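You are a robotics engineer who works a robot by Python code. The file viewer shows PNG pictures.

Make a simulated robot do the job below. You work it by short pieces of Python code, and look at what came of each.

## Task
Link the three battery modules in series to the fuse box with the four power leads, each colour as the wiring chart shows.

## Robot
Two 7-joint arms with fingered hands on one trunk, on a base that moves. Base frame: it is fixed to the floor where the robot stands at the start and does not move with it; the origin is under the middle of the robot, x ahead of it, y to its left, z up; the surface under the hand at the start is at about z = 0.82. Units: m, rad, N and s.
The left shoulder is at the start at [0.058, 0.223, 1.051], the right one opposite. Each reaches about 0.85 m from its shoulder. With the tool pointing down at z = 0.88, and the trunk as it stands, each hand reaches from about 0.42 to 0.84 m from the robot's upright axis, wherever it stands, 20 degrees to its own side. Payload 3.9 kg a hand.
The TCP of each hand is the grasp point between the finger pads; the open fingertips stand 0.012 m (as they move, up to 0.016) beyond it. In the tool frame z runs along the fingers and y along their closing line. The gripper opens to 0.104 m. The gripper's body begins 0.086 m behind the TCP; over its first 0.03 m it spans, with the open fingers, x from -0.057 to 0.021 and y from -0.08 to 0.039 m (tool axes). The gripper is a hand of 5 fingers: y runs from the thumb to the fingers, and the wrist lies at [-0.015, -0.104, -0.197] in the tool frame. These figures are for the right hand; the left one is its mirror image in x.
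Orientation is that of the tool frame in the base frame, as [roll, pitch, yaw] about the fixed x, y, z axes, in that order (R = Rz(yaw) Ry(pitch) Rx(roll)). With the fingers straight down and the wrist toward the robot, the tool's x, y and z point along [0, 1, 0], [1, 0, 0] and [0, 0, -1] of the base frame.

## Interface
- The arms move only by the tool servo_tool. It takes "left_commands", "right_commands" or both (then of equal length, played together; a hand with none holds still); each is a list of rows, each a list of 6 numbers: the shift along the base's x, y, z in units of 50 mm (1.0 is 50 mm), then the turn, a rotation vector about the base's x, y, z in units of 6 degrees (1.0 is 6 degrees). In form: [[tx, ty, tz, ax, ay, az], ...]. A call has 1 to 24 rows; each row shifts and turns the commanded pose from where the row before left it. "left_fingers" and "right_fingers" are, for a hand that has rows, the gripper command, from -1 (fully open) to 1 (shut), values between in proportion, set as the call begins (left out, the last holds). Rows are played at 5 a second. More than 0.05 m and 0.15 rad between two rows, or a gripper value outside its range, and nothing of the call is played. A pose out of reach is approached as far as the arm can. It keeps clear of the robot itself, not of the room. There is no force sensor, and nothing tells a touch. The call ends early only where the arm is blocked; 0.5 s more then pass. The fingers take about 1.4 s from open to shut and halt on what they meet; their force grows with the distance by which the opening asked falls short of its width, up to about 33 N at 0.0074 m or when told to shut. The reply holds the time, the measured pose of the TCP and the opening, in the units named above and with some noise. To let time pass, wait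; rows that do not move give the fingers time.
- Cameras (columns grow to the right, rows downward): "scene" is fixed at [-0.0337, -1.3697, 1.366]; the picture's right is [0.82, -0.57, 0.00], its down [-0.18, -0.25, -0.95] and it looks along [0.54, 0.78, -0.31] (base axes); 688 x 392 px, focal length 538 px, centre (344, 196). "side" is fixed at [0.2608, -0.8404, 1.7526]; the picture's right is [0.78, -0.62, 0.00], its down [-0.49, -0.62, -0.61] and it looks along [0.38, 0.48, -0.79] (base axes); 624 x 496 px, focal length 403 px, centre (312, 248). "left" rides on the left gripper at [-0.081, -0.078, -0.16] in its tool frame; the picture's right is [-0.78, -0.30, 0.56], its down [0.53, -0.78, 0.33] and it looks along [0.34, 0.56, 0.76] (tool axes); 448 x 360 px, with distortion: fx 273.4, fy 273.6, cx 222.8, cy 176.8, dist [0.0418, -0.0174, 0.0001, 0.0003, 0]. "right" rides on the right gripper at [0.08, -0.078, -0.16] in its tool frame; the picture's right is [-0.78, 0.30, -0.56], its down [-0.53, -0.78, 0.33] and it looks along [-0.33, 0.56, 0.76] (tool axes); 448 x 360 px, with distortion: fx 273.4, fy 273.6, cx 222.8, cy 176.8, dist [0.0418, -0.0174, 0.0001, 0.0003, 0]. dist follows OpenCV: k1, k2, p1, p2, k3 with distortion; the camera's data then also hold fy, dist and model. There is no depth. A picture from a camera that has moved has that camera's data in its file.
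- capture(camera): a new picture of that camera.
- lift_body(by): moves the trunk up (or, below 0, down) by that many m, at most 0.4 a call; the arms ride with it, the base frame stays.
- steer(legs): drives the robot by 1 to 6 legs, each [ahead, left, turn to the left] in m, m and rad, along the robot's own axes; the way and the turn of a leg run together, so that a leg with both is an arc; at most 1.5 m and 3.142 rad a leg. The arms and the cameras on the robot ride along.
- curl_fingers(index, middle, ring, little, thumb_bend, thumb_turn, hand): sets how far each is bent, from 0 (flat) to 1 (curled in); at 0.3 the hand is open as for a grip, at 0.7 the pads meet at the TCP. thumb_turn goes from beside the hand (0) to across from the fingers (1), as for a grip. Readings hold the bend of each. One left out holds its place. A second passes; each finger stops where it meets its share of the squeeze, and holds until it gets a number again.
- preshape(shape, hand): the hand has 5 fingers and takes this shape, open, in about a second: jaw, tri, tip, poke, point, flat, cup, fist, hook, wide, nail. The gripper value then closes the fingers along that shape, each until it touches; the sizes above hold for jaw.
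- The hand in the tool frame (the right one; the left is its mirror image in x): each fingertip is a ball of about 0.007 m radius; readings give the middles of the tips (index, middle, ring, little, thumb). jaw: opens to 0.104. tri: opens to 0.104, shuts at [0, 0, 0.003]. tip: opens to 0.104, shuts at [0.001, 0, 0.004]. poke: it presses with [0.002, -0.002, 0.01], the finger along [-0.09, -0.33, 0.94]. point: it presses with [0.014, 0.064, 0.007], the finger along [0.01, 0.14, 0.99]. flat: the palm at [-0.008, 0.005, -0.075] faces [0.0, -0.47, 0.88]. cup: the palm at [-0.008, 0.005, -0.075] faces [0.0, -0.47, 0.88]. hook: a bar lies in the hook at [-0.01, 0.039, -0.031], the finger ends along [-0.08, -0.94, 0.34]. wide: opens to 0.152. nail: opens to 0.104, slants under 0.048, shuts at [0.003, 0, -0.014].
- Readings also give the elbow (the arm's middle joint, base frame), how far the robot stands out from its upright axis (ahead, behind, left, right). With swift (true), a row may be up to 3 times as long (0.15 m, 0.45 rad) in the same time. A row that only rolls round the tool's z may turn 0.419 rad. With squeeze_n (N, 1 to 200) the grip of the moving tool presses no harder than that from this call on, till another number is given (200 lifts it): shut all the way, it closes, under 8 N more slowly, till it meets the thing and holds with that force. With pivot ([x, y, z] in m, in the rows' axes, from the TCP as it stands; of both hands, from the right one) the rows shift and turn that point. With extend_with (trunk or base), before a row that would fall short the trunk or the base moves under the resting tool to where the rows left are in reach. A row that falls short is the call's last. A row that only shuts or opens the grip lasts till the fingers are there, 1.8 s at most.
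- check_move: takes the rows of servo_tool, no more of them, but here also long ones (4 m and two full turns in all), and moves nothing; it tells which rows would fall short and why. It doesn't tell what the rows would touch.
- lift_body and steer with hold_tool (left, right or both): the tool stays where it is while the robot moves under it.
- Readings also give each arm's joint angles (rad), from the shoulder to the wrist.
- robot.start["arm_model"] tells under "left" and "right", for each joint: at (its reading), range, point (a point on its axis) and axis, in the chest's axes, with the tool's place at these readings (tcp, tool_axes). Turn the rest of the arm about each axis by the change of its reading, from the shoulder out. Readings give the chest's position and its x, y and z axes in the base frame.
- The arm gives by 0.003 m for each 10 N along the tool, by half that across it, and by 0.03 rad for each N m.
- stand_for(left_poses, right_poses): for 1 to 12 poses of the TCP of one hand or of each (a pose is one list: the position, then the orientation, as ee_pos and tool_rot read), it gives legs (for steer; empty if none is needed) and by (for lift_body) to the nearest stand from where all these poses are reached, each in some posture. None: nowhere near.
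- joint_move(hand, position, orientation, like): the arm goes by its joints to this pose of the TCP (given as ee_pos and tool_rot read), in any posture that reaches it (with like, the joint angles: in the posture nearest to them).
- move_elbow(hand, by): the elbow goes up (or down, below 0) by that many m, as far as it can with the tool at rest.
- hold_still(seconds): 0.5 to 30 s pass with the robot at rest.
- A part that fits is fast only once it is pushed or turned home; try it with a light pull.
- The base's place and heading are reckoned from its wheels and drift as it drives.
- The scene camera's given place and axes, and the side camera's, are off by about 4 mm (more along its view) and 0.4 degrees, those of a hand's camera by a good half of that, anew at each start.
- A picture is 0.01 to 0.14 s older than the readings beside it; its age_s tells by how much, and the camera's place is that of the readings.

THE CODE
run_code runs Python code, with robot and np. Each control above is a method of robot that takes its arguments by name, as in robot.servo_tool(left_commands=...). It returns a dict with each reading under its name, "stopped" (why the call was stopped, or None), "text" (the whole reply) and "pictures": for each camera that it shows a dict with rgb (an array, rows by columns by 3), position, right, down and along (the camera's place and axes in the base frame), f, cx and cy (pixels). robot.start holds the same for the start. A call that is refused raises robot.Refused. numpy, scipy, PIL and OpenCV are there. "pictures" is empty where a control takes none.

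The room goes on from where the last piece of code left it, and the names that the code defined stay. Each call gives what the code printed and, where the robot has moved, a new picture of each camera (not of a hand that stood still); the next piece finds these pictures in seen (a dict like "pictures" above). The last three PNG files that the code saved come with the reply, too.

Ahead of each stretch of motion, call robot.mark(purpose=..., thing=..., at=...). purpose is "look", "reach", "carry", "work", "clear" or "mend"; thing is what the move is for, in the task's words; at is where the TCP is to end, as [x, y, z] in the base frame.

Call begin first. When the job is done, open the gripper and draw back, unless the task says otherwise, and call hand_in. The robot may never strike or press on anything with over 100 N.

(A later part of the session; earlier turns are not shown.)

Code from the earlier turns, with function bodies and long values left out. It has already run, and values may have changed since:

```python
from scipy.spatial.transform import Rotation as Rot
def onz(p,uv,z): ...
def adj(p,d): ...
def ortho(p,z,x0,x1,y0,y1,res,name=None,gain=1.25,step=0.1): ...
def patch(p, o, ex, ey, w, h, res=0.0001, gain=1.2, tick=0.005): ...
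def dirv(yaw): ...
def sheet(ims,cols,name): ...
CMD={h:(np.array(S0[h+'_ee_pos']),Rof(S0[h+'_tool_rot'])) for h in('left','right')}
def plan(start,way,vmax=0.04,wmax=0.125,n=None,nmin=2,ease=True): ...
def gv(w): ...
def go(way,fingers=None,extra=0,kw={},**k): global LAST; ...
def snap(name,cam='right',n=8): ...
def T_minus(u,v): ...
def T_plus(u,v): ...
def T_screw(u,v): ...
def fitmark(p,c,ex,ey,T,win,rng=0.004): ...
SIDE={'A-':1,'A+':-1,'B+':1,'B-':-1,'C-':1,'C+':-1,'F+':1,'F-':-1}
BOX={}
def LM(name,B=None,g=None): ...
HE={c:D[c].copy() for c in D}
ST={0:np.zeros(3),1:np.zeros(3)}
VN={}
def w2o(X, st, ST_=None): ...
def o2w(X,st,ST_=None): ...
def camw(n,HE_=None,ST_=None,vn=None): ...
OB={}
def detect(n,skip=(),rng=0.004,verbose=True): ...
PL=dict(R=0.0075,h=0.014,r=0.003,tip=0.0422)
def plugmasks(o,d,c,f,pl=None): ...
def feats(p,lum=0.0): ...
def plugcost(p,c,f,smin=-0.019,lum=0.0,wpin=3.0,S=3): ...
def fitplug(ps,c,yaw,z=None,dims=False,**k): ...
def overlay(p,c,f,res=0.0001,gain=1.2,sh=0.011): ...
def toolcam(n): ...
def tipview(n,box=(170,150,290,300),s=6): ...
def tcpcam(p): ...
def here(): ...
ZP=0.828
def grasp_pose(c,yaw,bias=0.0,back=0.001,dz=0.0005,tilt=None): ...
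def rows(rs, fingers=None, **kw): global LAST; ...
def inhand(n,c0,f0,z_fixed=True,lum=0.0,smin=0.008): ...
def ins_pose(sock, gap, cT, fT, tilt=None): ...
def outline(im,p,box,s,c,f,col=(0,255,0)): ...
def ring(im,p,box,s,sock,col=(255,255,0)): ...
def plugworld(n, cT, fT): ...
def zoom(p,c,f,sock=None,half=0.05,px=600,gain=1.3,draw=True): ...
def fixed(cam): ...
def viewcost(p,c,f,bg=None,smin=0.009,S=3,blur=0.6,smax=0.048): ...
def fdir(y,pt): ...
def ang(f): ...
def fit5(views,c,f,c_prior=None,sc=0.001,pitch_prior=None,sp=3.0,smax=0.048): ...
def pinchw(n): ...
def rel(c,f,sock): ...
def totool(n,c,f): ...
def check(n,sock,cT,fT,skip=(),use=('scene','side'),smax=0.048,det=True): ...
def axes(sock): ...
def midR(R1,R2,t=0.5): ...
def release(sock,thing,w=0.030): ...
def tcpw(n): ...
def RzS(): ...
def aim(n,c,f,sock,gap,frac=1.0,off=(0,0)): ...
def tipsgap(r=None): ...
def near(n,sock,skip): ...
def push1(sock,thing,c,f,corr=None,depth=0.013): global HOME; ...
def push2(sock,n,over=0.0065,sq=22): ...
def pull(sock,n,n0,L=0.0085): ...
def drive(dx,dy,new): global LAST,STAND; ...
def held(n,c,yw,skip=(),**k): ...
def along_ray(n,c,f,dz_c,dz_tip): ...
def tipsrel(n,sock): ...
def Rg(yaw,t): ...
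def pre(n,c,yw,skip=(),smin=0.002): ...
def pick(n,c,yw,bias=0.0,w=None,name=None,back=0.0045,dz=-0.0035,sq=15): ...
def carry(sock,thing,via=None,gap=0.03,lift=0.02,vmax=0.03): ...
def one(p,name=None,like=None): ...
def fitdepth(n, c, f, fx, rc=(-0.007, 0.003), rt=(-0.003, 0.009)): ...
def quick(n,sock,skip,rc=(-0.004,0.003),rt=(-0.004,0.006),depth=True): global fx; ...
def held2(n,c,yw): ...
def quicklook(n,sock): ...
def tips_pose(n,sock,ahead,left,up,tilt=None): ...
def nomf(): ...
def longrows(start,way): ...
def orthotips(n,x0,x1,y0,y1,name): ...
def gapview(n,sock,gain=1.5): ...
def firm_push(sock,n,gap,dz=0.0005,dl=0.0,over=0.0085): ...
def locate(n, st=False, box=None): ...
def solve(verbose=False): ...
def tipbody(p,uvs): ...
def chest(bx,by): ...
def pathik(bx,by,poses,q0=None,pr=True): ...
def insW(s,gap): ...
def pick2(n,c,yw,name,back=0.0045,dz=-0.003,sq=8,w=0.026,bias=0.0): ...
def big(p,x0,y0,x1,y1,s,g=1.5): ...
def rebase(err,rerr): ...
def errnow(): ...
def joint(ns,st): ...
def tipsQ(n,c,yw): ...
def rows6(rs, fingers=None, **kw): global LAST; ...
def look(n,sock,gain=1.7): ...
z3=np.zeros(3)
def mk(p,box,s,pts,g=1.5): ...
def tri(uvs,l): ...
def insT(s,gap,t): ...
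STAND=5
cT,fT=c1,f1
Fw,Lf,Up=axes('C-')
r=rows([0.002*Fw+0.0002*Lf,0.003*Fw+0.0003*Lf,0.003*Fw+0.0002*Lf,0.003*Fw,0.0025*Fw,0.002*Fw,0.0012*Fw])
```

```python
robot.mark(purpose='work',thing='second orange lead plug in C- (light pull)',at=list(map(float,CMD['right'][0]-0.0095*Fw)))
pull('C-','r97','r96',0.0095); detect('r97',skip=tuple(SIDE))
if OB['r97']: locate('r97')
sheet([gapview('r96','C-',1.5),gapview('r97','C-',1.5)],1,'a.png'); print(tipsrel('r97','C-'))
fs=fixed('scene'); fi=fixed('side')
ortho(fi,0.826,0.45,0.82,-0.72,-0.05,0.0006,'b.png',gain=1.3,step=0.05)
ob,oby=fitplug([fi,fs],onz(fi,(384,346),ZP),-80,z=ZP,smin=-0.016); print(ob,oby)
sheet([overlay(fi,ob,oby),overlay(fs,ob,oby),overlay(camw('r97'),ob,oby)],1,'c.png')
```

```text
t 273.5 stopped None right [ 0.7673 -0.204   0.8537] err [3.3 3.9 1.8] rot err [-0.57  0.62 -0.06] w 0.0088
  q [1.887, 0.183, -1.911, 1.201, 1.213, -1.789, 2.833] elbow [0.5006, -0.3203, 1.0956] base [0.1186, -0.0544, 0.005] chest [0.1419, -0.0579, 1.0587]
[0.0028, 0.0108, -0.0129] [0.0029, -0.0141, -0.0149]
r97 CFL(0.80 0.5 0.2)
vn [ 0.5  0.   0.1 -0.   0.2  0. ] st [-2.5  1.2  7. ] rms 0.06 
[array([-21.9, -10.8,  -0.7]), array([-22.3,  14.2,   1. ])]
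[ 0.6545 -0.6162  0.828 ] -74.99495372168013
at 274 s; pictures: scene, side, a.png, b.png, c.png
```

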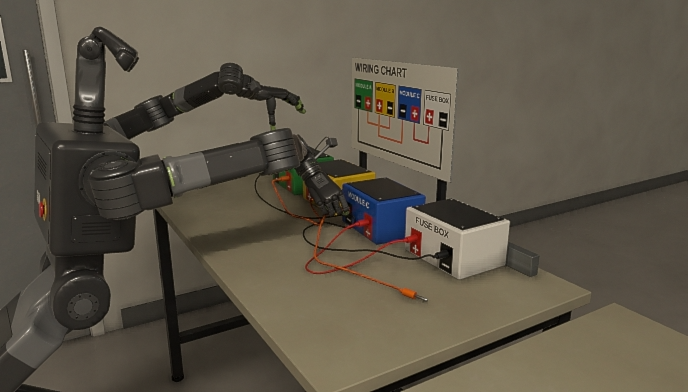

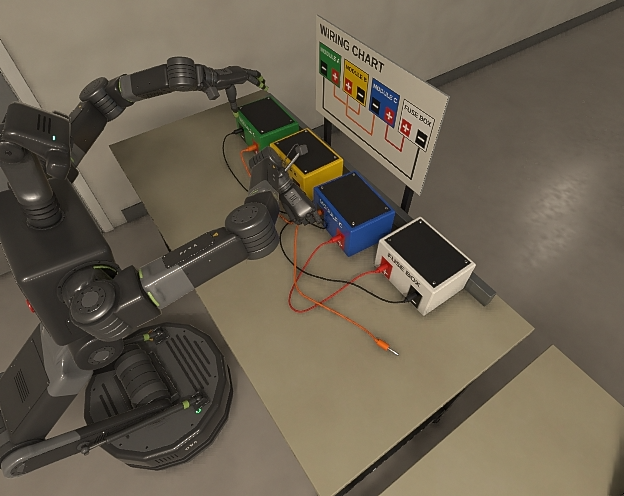

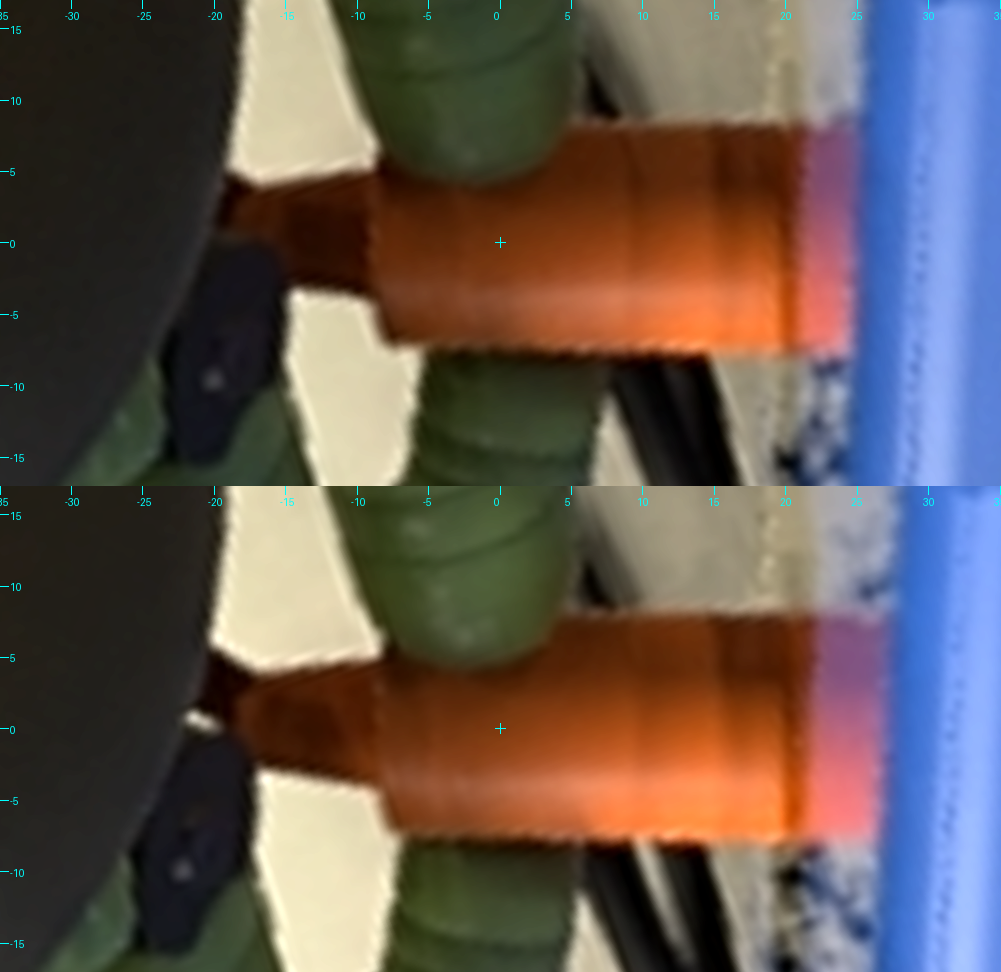

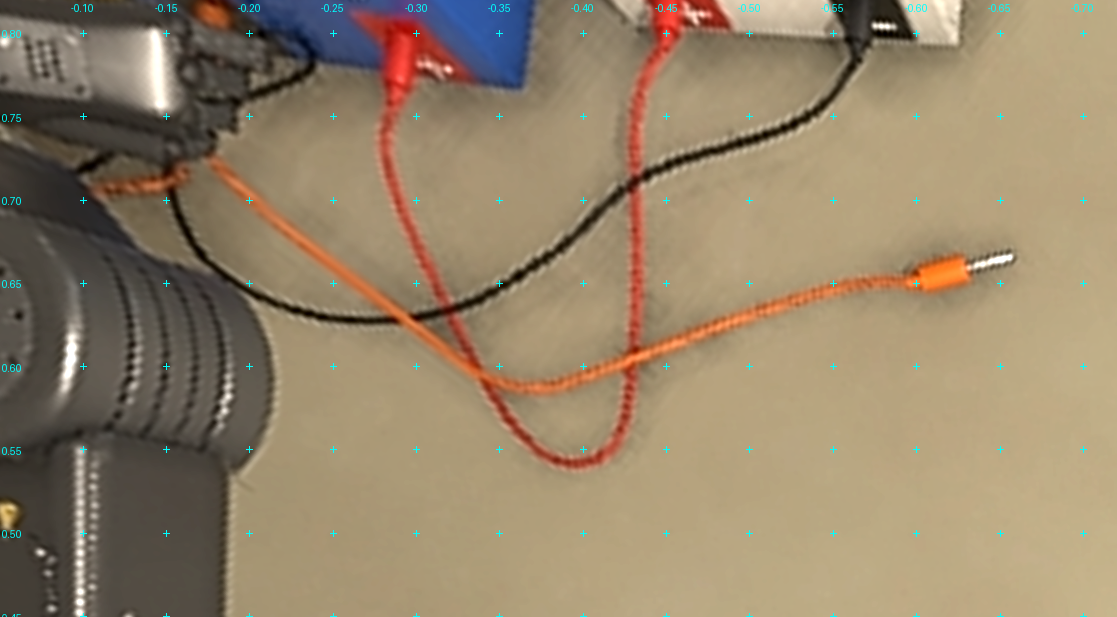

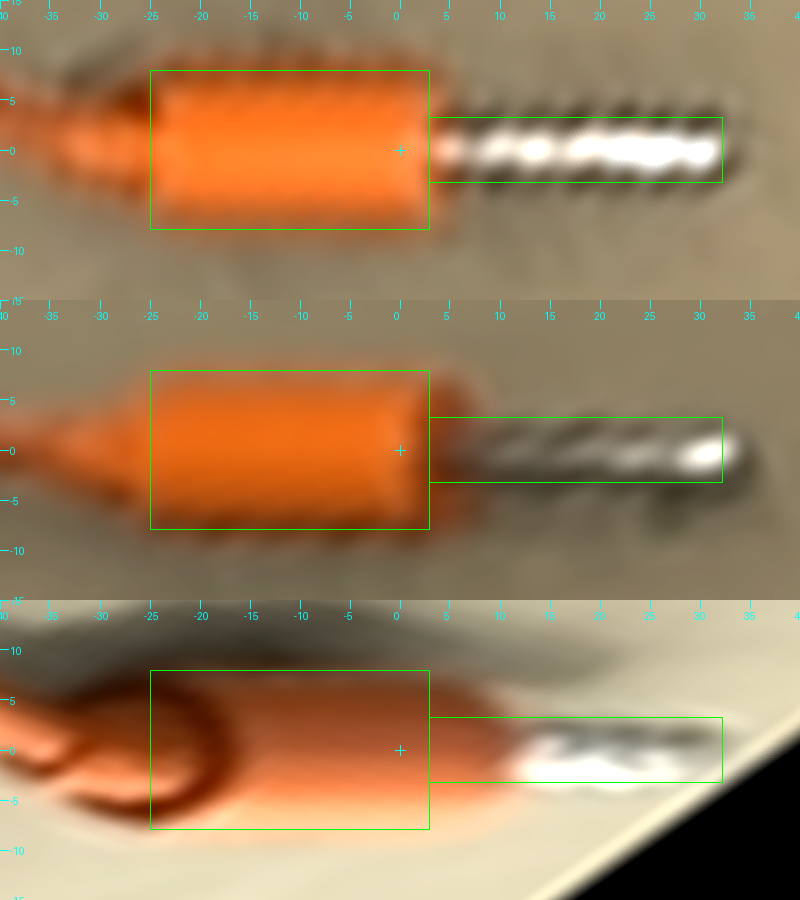

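```python
DONE=('C+','F+','A+','B-','A-','F-','C-')
p0,R0=CMD['right']
for t in(20,26):
  for y_ in(-75,-68):
    gp,gR=grasp_pose(ob,y_,back=0.0065,dz=-0.004,tilt=t)
    tst=[(p0+[-0.025,0,0.04],R0),(np.array([0.66,-0.40,0.90]),Rg(-20,t)),(gp+[0,0,0.035],gR),(gp,gR)]
    print(t,y_,robot.check_move(right_commands=longrows(CMD['right'],tst))['text'][:330])
    pathik(0.1184,-0.0544,[(str(i),w) for i,w in enumerate(tst)])
```

```text
20 -75 every row is in reach
right fingertips at the last pose, as now bent (base frame): [[0.644, -0.609, 0.824], [0.65, -0.58, 0.864], [0.647, -0.563, 0.864], [0.646, -0.549, 0.865], [0.668, -0.601, 0.826]]
(0.1184, -0.0544) 0 e0.000 m0.11(j7) | 1 e0.000 m0.10(j7) | 2 e0.000 m0.10(j7) | 3 e0.000 m0.09(j7)
20 -68 every row is in reach
right fingertips at the last pose, as now bent (base frame): [[0.644, -0.61, 0.824], [0.646, -0.581, 0.864], [0.641, -0.564, 0.864], [0.638, -0.551, 0.865], [0.667, -0.6, 0.826]]
(0.1184, -0.0544) 0 e0.000 m0.11(j7) | 1 e0.000 m0.10(j7) | 2 e0.000 m0.12(j7) | 3 e0.000 m0.10(j7)
26 -75 right hand would fall short: row 3, 4 (row 3: joint 6, 7 at its end (1 is at the shoulder); short by 0.156 m and 0.681 rad; another posture of the arm reaches the last pose; with extend_with the robot looks for a place from which the rows are in reach)
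right fingertips at the last pose, as now bent (base frame): [[0.644, -0.609,
(0.1184, -0.0544) 0 e0.000 m0.11(j7) | 1 e0.000 m0.01(j7) | 2 e0.001 m0.00(j7) | 3 e0.000 m0.00(j7)
26 -68 every row is in reach
right fingertips at the last pose, as now bent (base frame): [[0.644, -0.61, 0.824], [0.645, -0.578, 0.861], [0.64, -0.561, 0.859], [0.637, -0.548, 0.858], [0.667, -0.6, 0.826]]
(0.1184, -0.0544) 0 e0.000 m0.11(j7) | 1 e0.000 m0.01(j7) | 2 e0.001 m0.00(j7) | 3 e0.000 m0.00(j7)
at 274 s; pictures: scene, side
```

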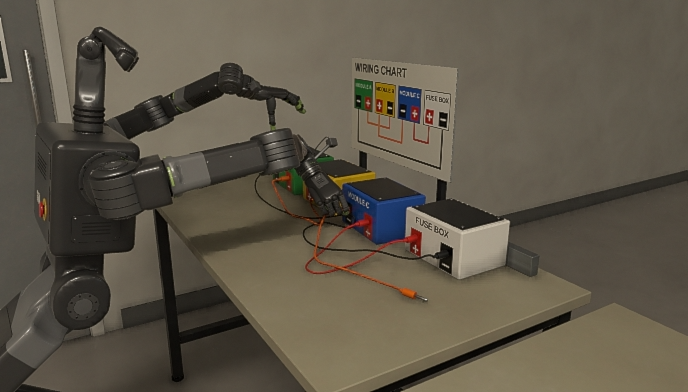

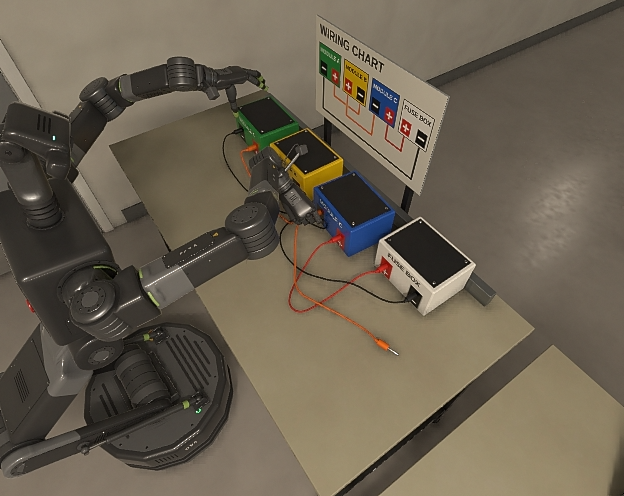

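```python
TILT=20
p0,R0=CMD['right']
robot.mark(purpose='clear',thing='second orange lead plug in C-',at=list(map(float,p0-0.025*Fw+0.04*Up)))
r=rows([z3,z3,-0.002*Fw+0.006*Up],fingers=gv(0.028),squeeze_n=12)
gp,gR=grasp_pose(ob,oby,back=0.006,dz=0.022); gp=gp-[0.001,0.0045,0]
p1=CMD['right'][0]
wayp=[(p1-0.012*Fw+0.022*Up,midR(R0,Rg(-6,20),0.4)),(np.array([0.695,-0.30,0.905]),Rg(-6,20)),(np.array([0.665,-0.47,0.895]),Rg(-30,20)),(gp+[0,0.01,0.02],Rg(-68,20)),(gp,gR)]
rs,_=plan(CMD['right'],wayp,vmax=0.04); t=robot.check_move(right_commands=rs)['text']; print(len(rs),t[:300])
if t.startswith('every'):
    robot.mark(purpose='reach',thing='last plug of the second orange lead',at=list(map(float,grasp_pose(ob,oby)[0])))
    r=go(wayp,vmax=0.04)
    p=snap('r98',n=4); p['stand']=STAND; VN['r98']=np.zeros(6)
    c,yw=fitplug([camw('r98')],ob,oby,z=ZP,smin=-0.008); print(c,yw,tipsQ('r98',c,yw)); overlay(camw('r98'),c,yw,gain=1.3).save('a.png')
```

```text
t 275.3 stopped None right [ 0.7633 -0.2034  0.8579] err [ 1.3  4.3 -0. ] rot err [-0.36  0.65 -0.02] w 0.0291
  q [1.892, 0.183, -1.923, 1.211, 1.229, -1.785, 2.838] elbow [0.5004, -0.3227, 1.0998] base [0.1184, -0.0544, 0.005] chest [0.1391, -0.0571, 1.0621]
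16 every row is in reach
right fingertips at the last pose, as now bent (base frame): [[0.633, -0.615, 0.851], [0.652, -0.588, 0.878], [0.65, -0.57, 0.88], [0.648, -0.557, 0.883], [0.675, -0.603, 0.852]]
t 279.4 stopped None right [ 0.6545 -0.6131  0.8365] err [1.8 3.3 0.7] rot err [0.48 0.84 0.16] w 0.0291
  q [1.859, 0.726, -2.061, 0.766, 1.464, -1.92, 2.932] elbow [0.436, -0.4824, 1.079] base [0.1184, -0.0544, 0.005] chest [0.1407, -0.0591, 1.0602]
[ 0.653  -0.6149  0.828 ] -76.20403583165026 [array([ -3.7, -21.6,  23. ]), array([-4.8, 22. , 23.5])]
at 279 s; pictures: scene, right, side, a.png
```

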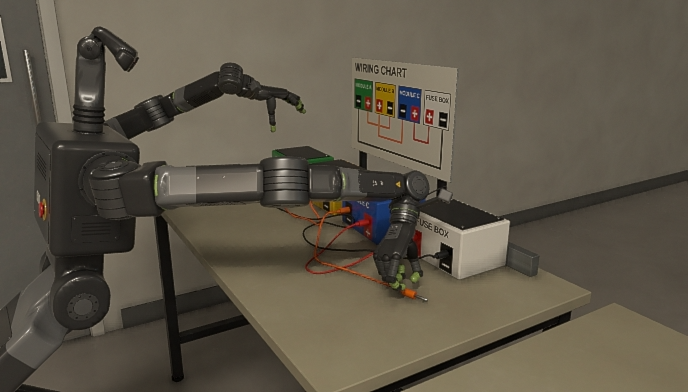

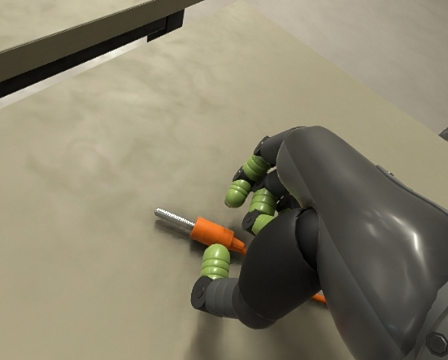

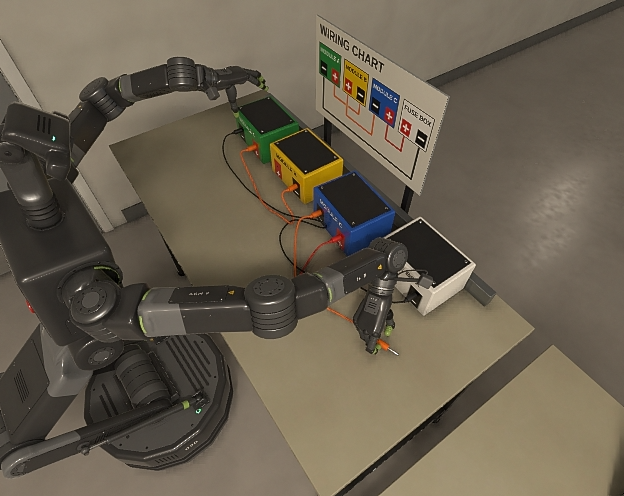

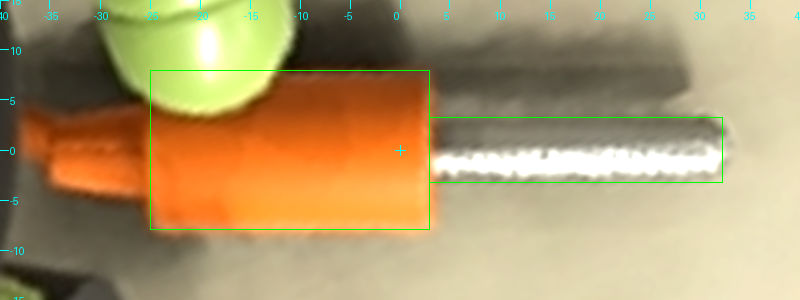

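```python
p0,R0=CMD['right']; yo=yw+np.degrees(ST[STAND][2])
gp=p0-0.003*dirv(yo)-0.0008*dirv(yo+90); gp[2]=0.8085; gR=Rot.from_rotvec([0,0,np.radians(-0.8)]).as_matrix()@R0
t=robot.check_move(right_commands=longrows(CMD['right'],[(gp,gR)]))['text']; print(t[:200])
r=go([(gp+[0,0,0.015],gR),(gp,gR)],vmax=0.009,fingers=gv(0.025))
r=rows([z3]*5,fingers=1.0,squeeze_n=7); print(r['right_fingertips'][0],r['right_fingertips'][4],tipsgap())
p=snap('r99',n=3); p['stand']=STAND; VN['r99']=np.zeros(6); print(tipsQ('r99',c,yw))
c2,yw2=fitplug([camw('r99')],c,yw,z=ZP+0.0005,smin=0.002); c0,f0=c2,dirv(yw2); print(c2,yw2)
fs=fixed('scene'); fi=fixed('side'); fx={'scene':fs,'side':fi}
sheet([zoom(q,c0,f0,None,half=0.045,draw=dr) for q in(camw('r99'),fs,fi) for dr in(False,True)],2,'a.png'); overlay(camw('r99'),c0,f0,gain=1.3).save('b.png')
```

```text
every row is in reach
right fingertips at the last pose, as now bent (base frame): [[0.632, -0.612, 0.824], [0.651, -0.585, 0.851], [0.649, -0.567, 0.853], [0.647, -0.555, 0.856], [0.673, -0.601, 0.82
t 280.7 stopped None right [ 0.6512 -0.6085  0.8126] err [-0.   5.2  4.1] rot err [ 0.29  0.27 -0.13] w 0.0255
  q [1.805, 0.721, -2.04, 0.759, 1.468, -1.888, 2.974] elbow [0.4385, -0.4839, 1.0625] base [0.1184, -0.0544, 0.005] chest [0.1388, -0.0583, 1.0587]
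t 282.3 stopped None right [ 0.6528 -0.6082  0.8133] err [1.6 5.5 4.8] rot err [ 0.26  0.38 -0.11] w 0.0117
  q [1.803, 0.719, -2.04, 0.756, 1.468, -1.888, 2.972] elbow [0.4389, -0.4789, 1.0625] base [0.1184, -0.0544, 0.005] chest [0.139, -0.0581, 1.0585]
[0.0026, 0.0115, -0.014] [0.0022, -0.0136, -0.0158] 0.025167637950352033
[array([ -7.3, -10.5,  -0.8]), array([-8.4, 14.6,  0.7])]
[ 0.6556 -0.6151  0.8285] -77.8260320057281
at 282 s; pictures: scene, right, side, a.png, b.png
```

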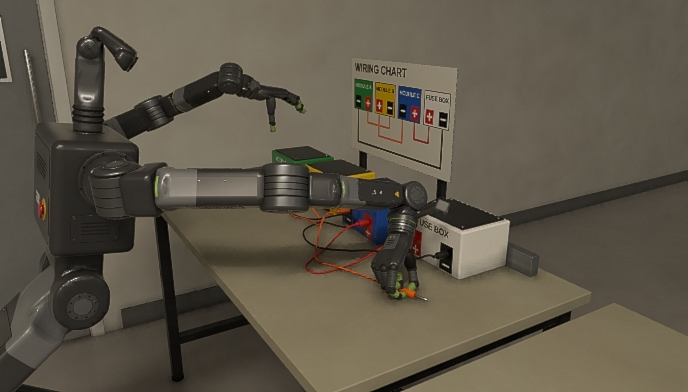

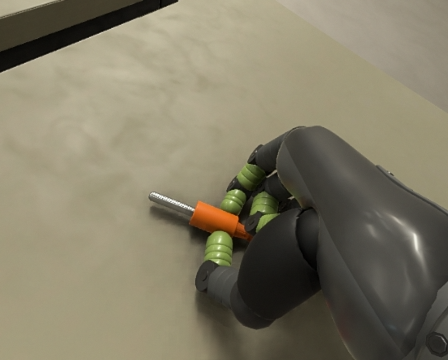

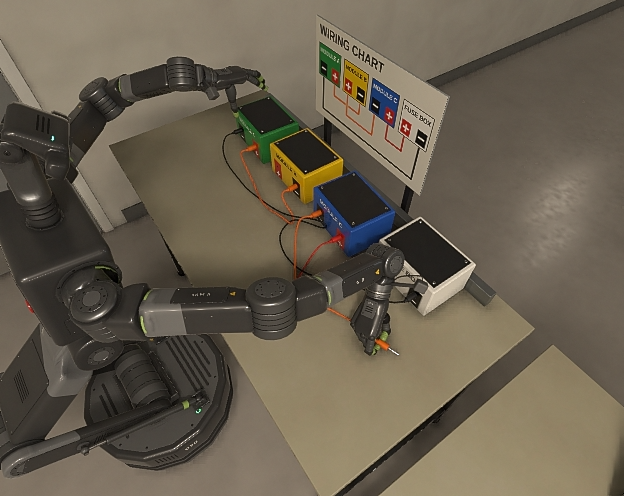

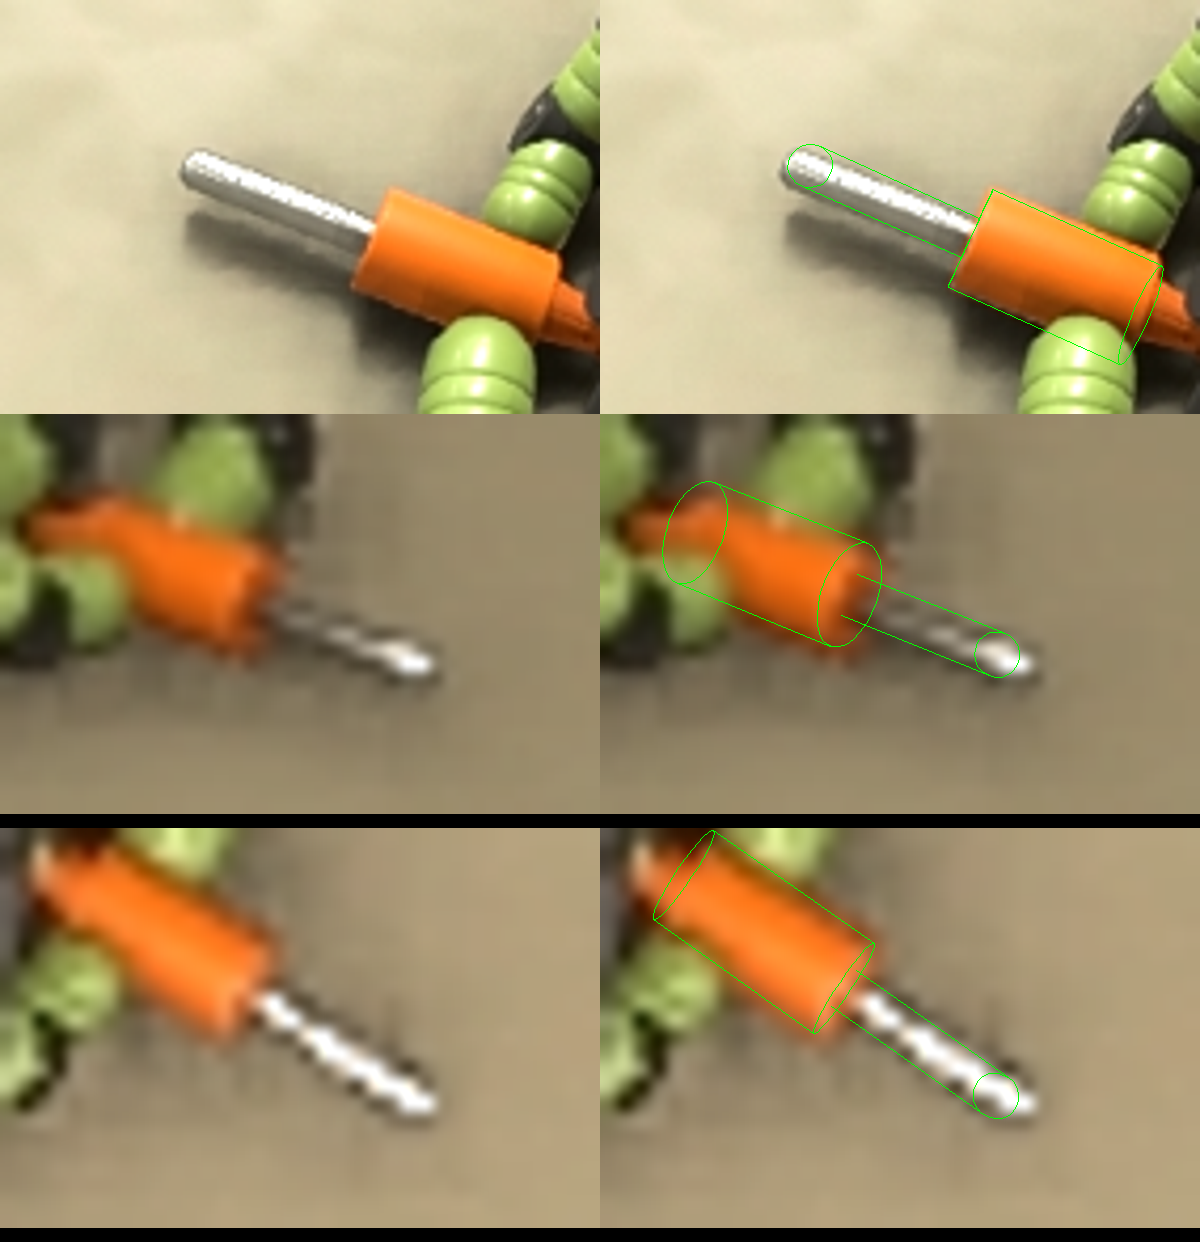

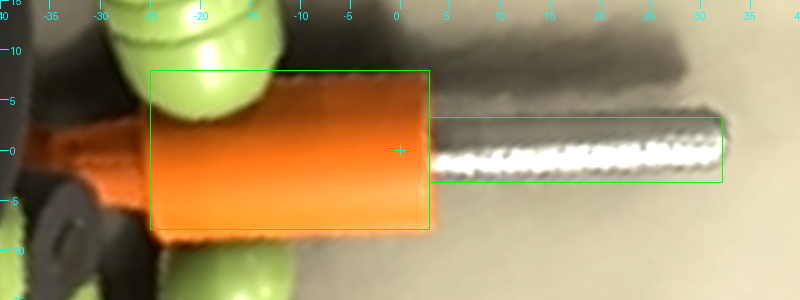

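```python
cT,fT=totool('r99',c2-0.0005*dirv(yw2+90)+0.0003*dirv(yw2),fdir(yw2+2.0,0.5)); print(cT,fT)
ip,iR=ins_pose('B+',0.011,cT,fT,tilt=20); iRc=Rot.from_rotvec(-np.radians([-0.4,0.5,0])).as_matrix()@iR
p0,R0=CMD['right']
wayc=[(p0+[0,0,0.014],Rot.from_rotvec([0,0,0.02]).as_matrix()@R0),(np.array([0.635,-0.595,0.85]),Rg(-58,20)),(np.array([0.605,-0.53,0.872]),Rg(-25,20)),(np.array([0.598,-0.43,0.876]),Rg(-6,20)),(np.array([0.615,-0.36,0.876]),iRc)]
rs,_=plan(CMD['right'],wayc,vmax=0.035,wmax=0.125); t=robot.check_move(right_commands=rs)['text']; print(len(rs),t[:300])
if t.startswith('every'):
    robot.mark(purpose='carry',thing='last plug of the second orange lead to B+',at=list(map(float,ip)))
    r=go(wayc,vmax=0.035,wmax=0.125); print(tipsgap(),r['right_fingertips'][0],r['right_fingertips'][4])
    if tipsgap()>0.022:
        e0=errnow(); r=drive(-0.003,0.36,6); rebase(*e0); print(tipsgap(),r['right_fingertips'][0],r['right_fingertips'][4])
```

```text
[ 0.0111 -0.001  -0.0124] [ 0.9454 -0.0018  0.3259]
14 every row is in reach
right fingertips at the last pose, as now bent (base frame): [[0.614, -0.368, 0.891], [0.592, -0.35, 0.924], [0.574, -0.346, 0.926], [0.561, -0.346, 0.929], [0.615, -0.342, 0.893]]
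t 285.6 stopped None right [ 0.6155 -0.3549  0.8779] err [0.5 5.1 1.9] rot err [-0.52  0.91 -0.08] w 0.011
  q [2.133, 0.806, -2.039, 2.035, 1.253, -1.826, 2.89] elbow [0.4042, -0.5023, 1.1408] base [0.1184, -0.0544, 0.005] chest [0.1391, -0.0586, 1.0592]
0.026945500552040223 [0.0031, 0.0119, -0.0133] [0.0024, -0.015, -0.0147]
t 288.4 stopped None right [0.6114 0.0072 0.8774] err [0.2 8.9 1.4] rot err [-0.47  0.79 -0.06] w 0.011
  q [2.133, 0.806, -2.037, 2.035, 1.253, -1.826, 2.89] elbow [0.3994, -0.1417, 1.1416] base [0.1143, 0.3034, 0.006] chest [0.1347, 0.3053, 1.06]
[0.728, 0.422, 0.495, 0.521]
0.026945500552040223 [0.0031, 0.0119, -0.0133] [0.0024, -0.015, -0.0147]
at 288 s; pictures: scene, right, left, side
```

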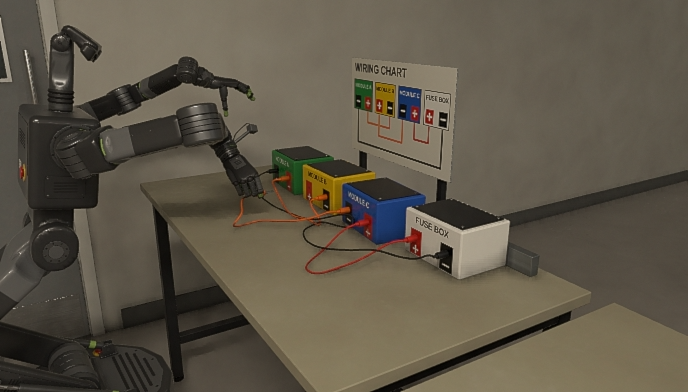

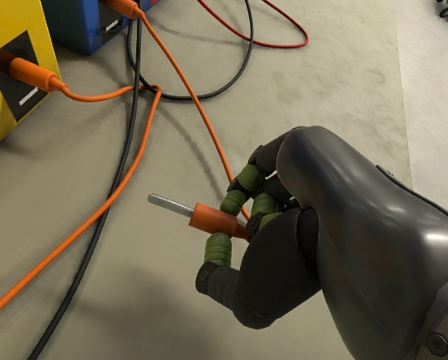

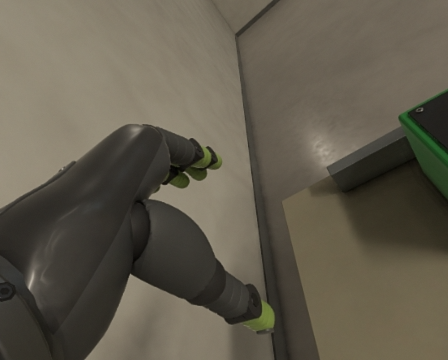

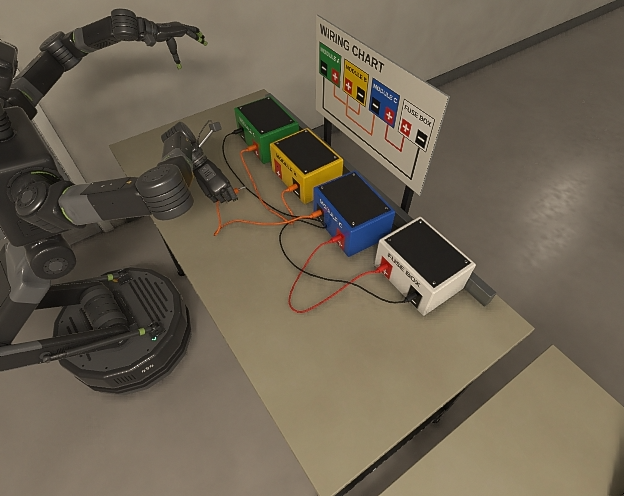

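```python
one(seen['right'],'r100'); detect('r100',skip=(),rng=0.008)
OB['r100']={k:v for k,v in OB['r100'].items() if k.endswith('s') or k not in SIDE}
if OB['r100']: locate('r100',st=True)
c0,f0=plugworld('r100',cT,fT); c2,f2=fit5([(camw('r100'),None,0.009)],c0,f0,sc=0.001,sp=0.5); print(totool('r100',c2,f2),cT,fT)
fx={k:adj(one(seen[k]),HE[k]+VN[m]) for k,m in(('scene','sc'),('side','si'))}
sheet([zoom(q,c2,f2,None,half=0.045,draw=dr) for q in(camw('r100'),fx['scene'],fx['side']) for dr in(False,True)],2,'a.png'); overlay(toolcam('r100'),cT,fT,gain=1.4).save('b.png')
patch(camw('r100'),LM('B-s'),dirv(BOX['B'][2]-90),np.array([0,0,1.]),0.06,0.05,res=0.0001,gain=1.5).save('c.png')
```

```text
r100 B-s(0.89 -2.5 0.7) C-s(0.94 -2.0 -0.3)
vn [ 0.1 -0.1 -0.2  0.5  0.   0. ] st [-2.1  3.3  3. ] rms 0.1 
(array([ 0.0113, -0.0016, -0.0133]), array([ 0.9448, -0.0376,  0.3255])) [ 0.0111 -0.001  -0.0124] [ 0.9454 -0.0018  0.3259]
at 288 s; pictures: a.png, b.png, c.png
```

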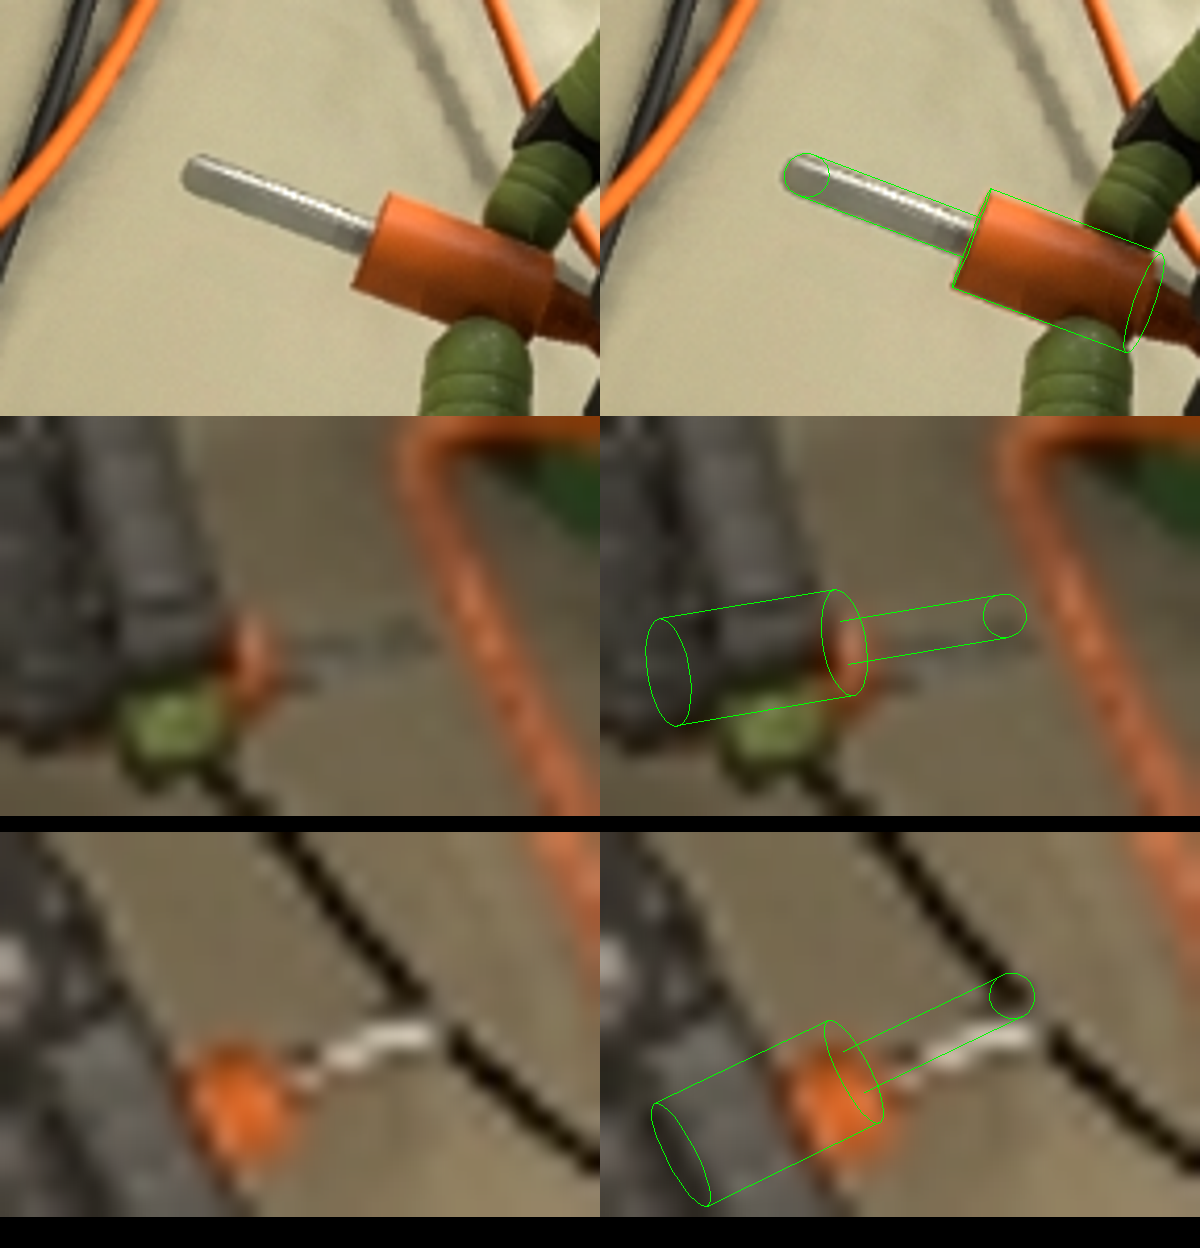

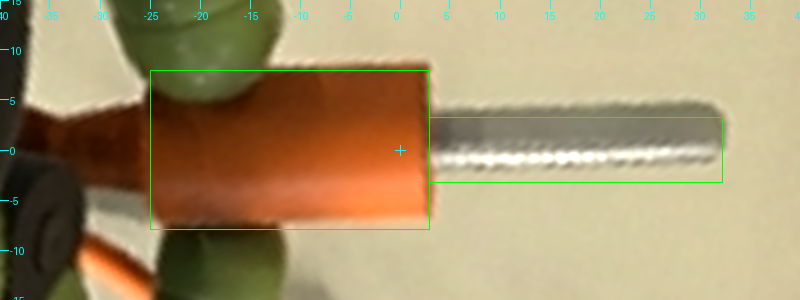

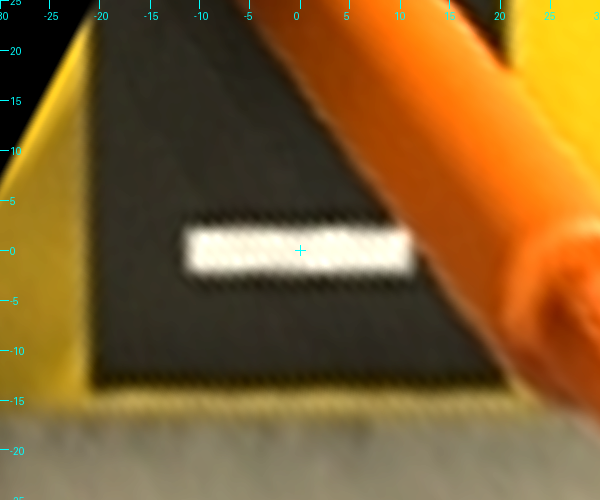

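```python
c3,f3=along_ray('r100',c2,f2,-0.0008,-0.0022); cT,fT=totool('r100',c3,f3); print(cT,fT)
Fw,Lf,Up=axes('B+')
ip,iR=ins_pose('B+',0.010,cT,fT,tilt=20); iRc=Rot.from_rotvec(-np.radians([-0.45,0.75,-0.05])).as_matrix()@iR; ip=ip-[0.001,0.0048,0.0018]
wayc=[(ip-0.05*Fw+0.012*Up-0.004*Lf,iRc),(ip,iRc)]
rs,_=plan(CMD['right'],wayc,vmax=0.025); t=robot.check_move(right_commands=rs+[[0.9*Fw[0],0.9*Fw[1],0,0,0,0]])['text']; print(len(rs),t[:200])
if t.startswith('every'):
    robot.mark(purpose='carry',thing='last plug of the second orange lead to B+',at=list(map(float,ip)))
    r=go(wayc,vmax=0.025); print(tipsgap(),r['right_fingertips'][0],r['right_fingertips'][4])
    p=snap('r101',n=4); p['stand']=STAND; VN['r101']=np.zeros(6); detect('r101',skip=DONE)
    if OB['r101']: locate('r101',st=True)
    fs=fixed('scene'); fi=fixed('side'); fx={'scene':fs,'side':fi}
    c0,f0=plugworld('r101',cT,fT); print(rel(c0,f0,'B+'))
    sheet([zoom(q,c0,f0,'B+',half=0.04,draw=dr) for q in(camw('r101'),fs,fi) for dr in(False,True)],2,'a.png'); overlay(toolcam('r101'),cT,fT,gain=1.5).save('b.png')
```

```text
[ 0.0114 -0.0012 -0.0124] [ 0.9343 -0.0229  0.3557]
8 every row is in reach
right fingertips at the last pose, as now bent (base frame): [[0.785, 0.028, 0.866], [0.761, 0.046, 0.901], [0.743, 0.049, 0.902], [0.731, 0.051, 0.903], [0.786, 0.055, 0.868]]
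t 290.8 stopped None right [0.7441 0.0437 0.8538] err [1.2 6.5 2.7] rot err [-0.79  1.11 -0.39] w 0.0115
  q [1.955, 0.494, -1.998, 1.442, 1.196, -1.684, 2.712] elbow [0.4634, -0.055, 1.1161] base [0.1143, 0.3035, 0.006] chest [0.1348, 0.305, 1.0615]
0.026960341244131165 [0.0041, 0.0119, -0.0141] [0.0024, -0.015, -0.0147]
r101 B+(0.85 -2.5 1.4) B+s(0.85 -3.0 2.9) BFL(0.84 0.7 2.0)
vn [-0.1  0.3  0.4 -1.3 -0.3 -0.1] st [-1.3  5.5  4.2] rms 1.04 
tip: ahead -10.5 left -0.3 up -0.0 mm; yaw -0.4 pitch -0.3
at 291 s; pictures: scene, right, side, a.png, b.png
```

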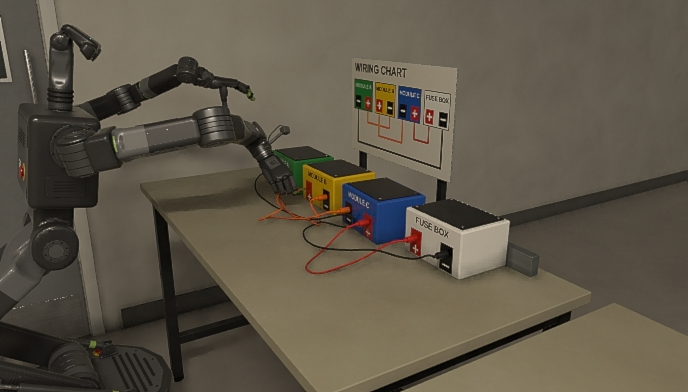

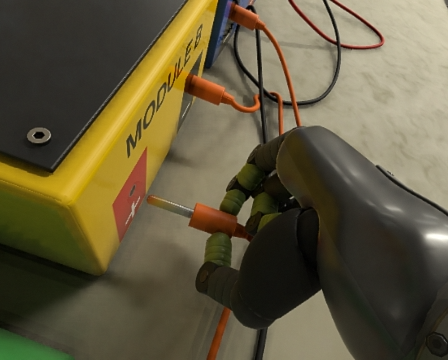

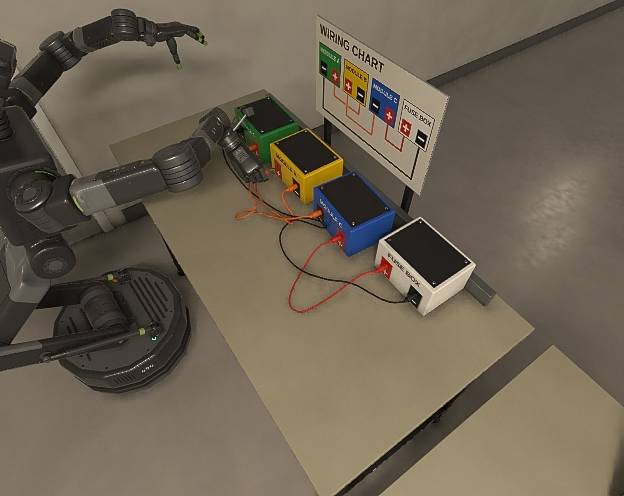

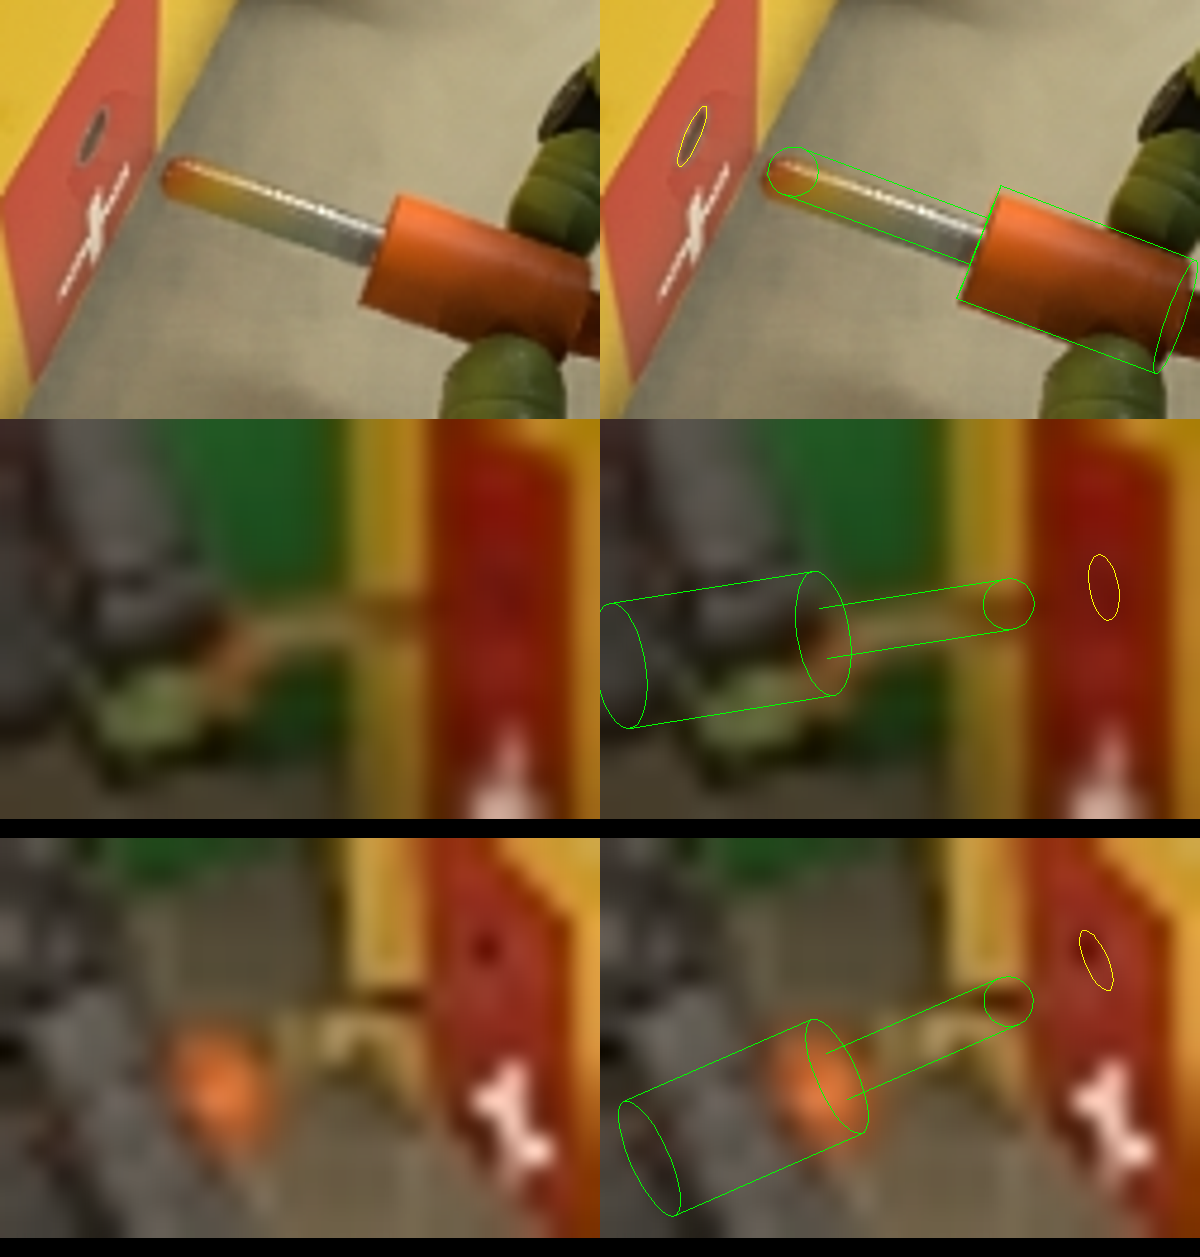

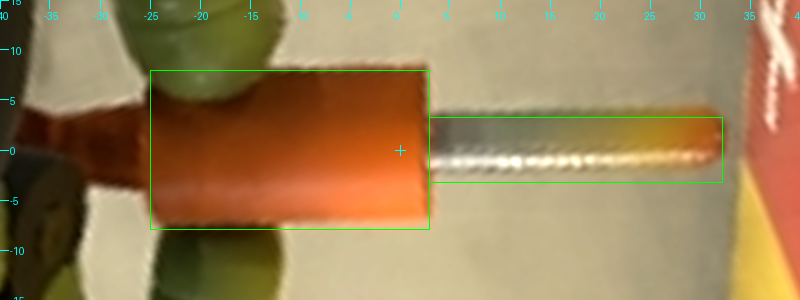

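```python
e_=np.cross(f0,c0-camw('r101')['position']); e_/=np.linalg.norm(e_); e_*=np.sign(e_@dirv(BOX['B'][2]+90))
t0=c0+PL['tip']*f0+0.00125*e_; cc=c0+0.0007*e_; f1=(t0-cc)/np.linalg.norm(t0-cc)
c4,f4=along_ray('r101',cc,f1,-0.0005,-0.0008); print(rel(c4,f4,'B+')); cT,fT=totool('r101',c4,f4)
a1,R1=aim('r101',c4,f4,'B+',0.003); print((a1-CMD['right'][0])@np.array([Fw,Lf,Up]).T*1e3)
robot.mark(purpose='work',thing='second orange lead plug into B+',at=list(map(float,a1+0.032*Fw)))
p0,R0=CMD['right']; w=Rot.from_matrix(R1@R0.T).as_rotvec(); d=a1-p0; df=(d@Fw)*Fw; dl=d-df
r=rows6([(0.3*df+0.5*dl,0.5*w),(0.35*df+0.5*dl,0.5*w),(0.35*df,z3),(0.003*Fw,z3),(0.003*Fw,z3),(0.0025*Fw,z3),(0.0015*Fw,z3)]); print(tipsgap(),r['right_fingertips'][0],r['right_fingertips'][4])
```

```text
tip: ahead -10.3 left 0.5 up -1.3 mm; yaw 0.1 pitch -1.0
[ 7.5918 -0.3938  0.4547]
t 292.5 stopped None right [0.7599 0.0402 0.8544] err [-0.5  4.4  2.9] rot err [-0.22  1.01 -0.26] w 0.0115
  q [1.957, 0.471, -2.012, 1.375, 1.196, -1.642, 2.684] elbow [0.4661, -0.051, 1.116] base [0.1143, 0.3035, 0.006] chest [0.1351, 0.305, 1.061]
0.026960341244131165 [0.0041, 0.0119, -0.0141] [0.0024, -0.015, -0.0147]
at 293 s; pictures: scene, right, side
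```

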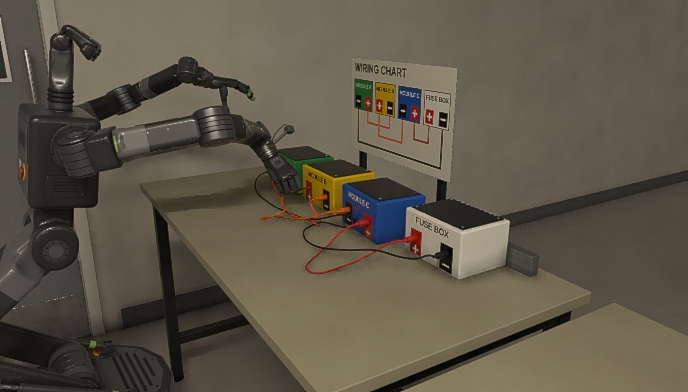

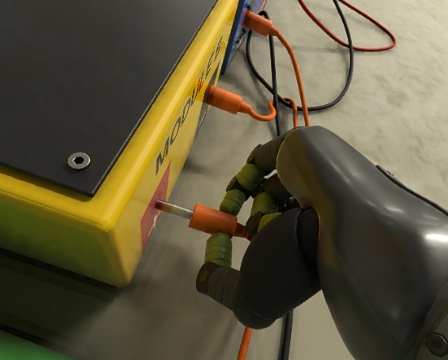

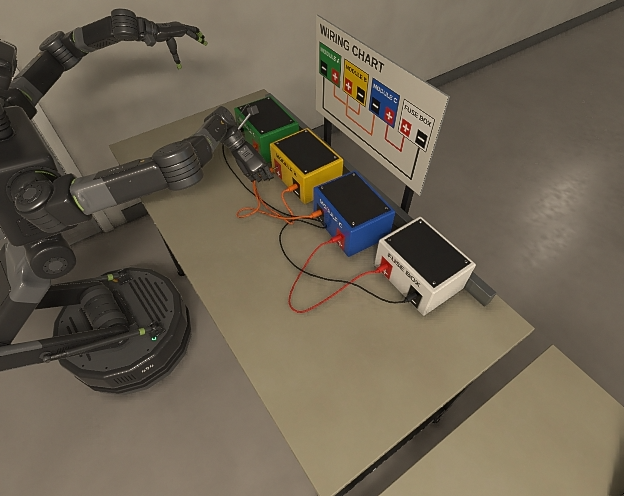

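```python
quicklook('r102','B+'); gapview('r102','B+',1.5).save('b.png'); overlay(toolcam('r102'),cT,fT,gain=1.5).save('c.png')
```

```text
r102 BFL(0.79 -1.1 -0.7)
vn [-1.1  0.2 -0.5 -0.1 -0.5 -0.1] st [-1.3  5.5  4.2] rms 0.11 
if no slip: tip: ahead 6.1 left -1.3 up 0.7 mm; yaw 0.1 pitch 0.1 [array([-45. , -14.6,   0.2]), array([-46. ,  12.3,   0.3])]
at 293 s; pictures: a.png, b.png, c.png
```

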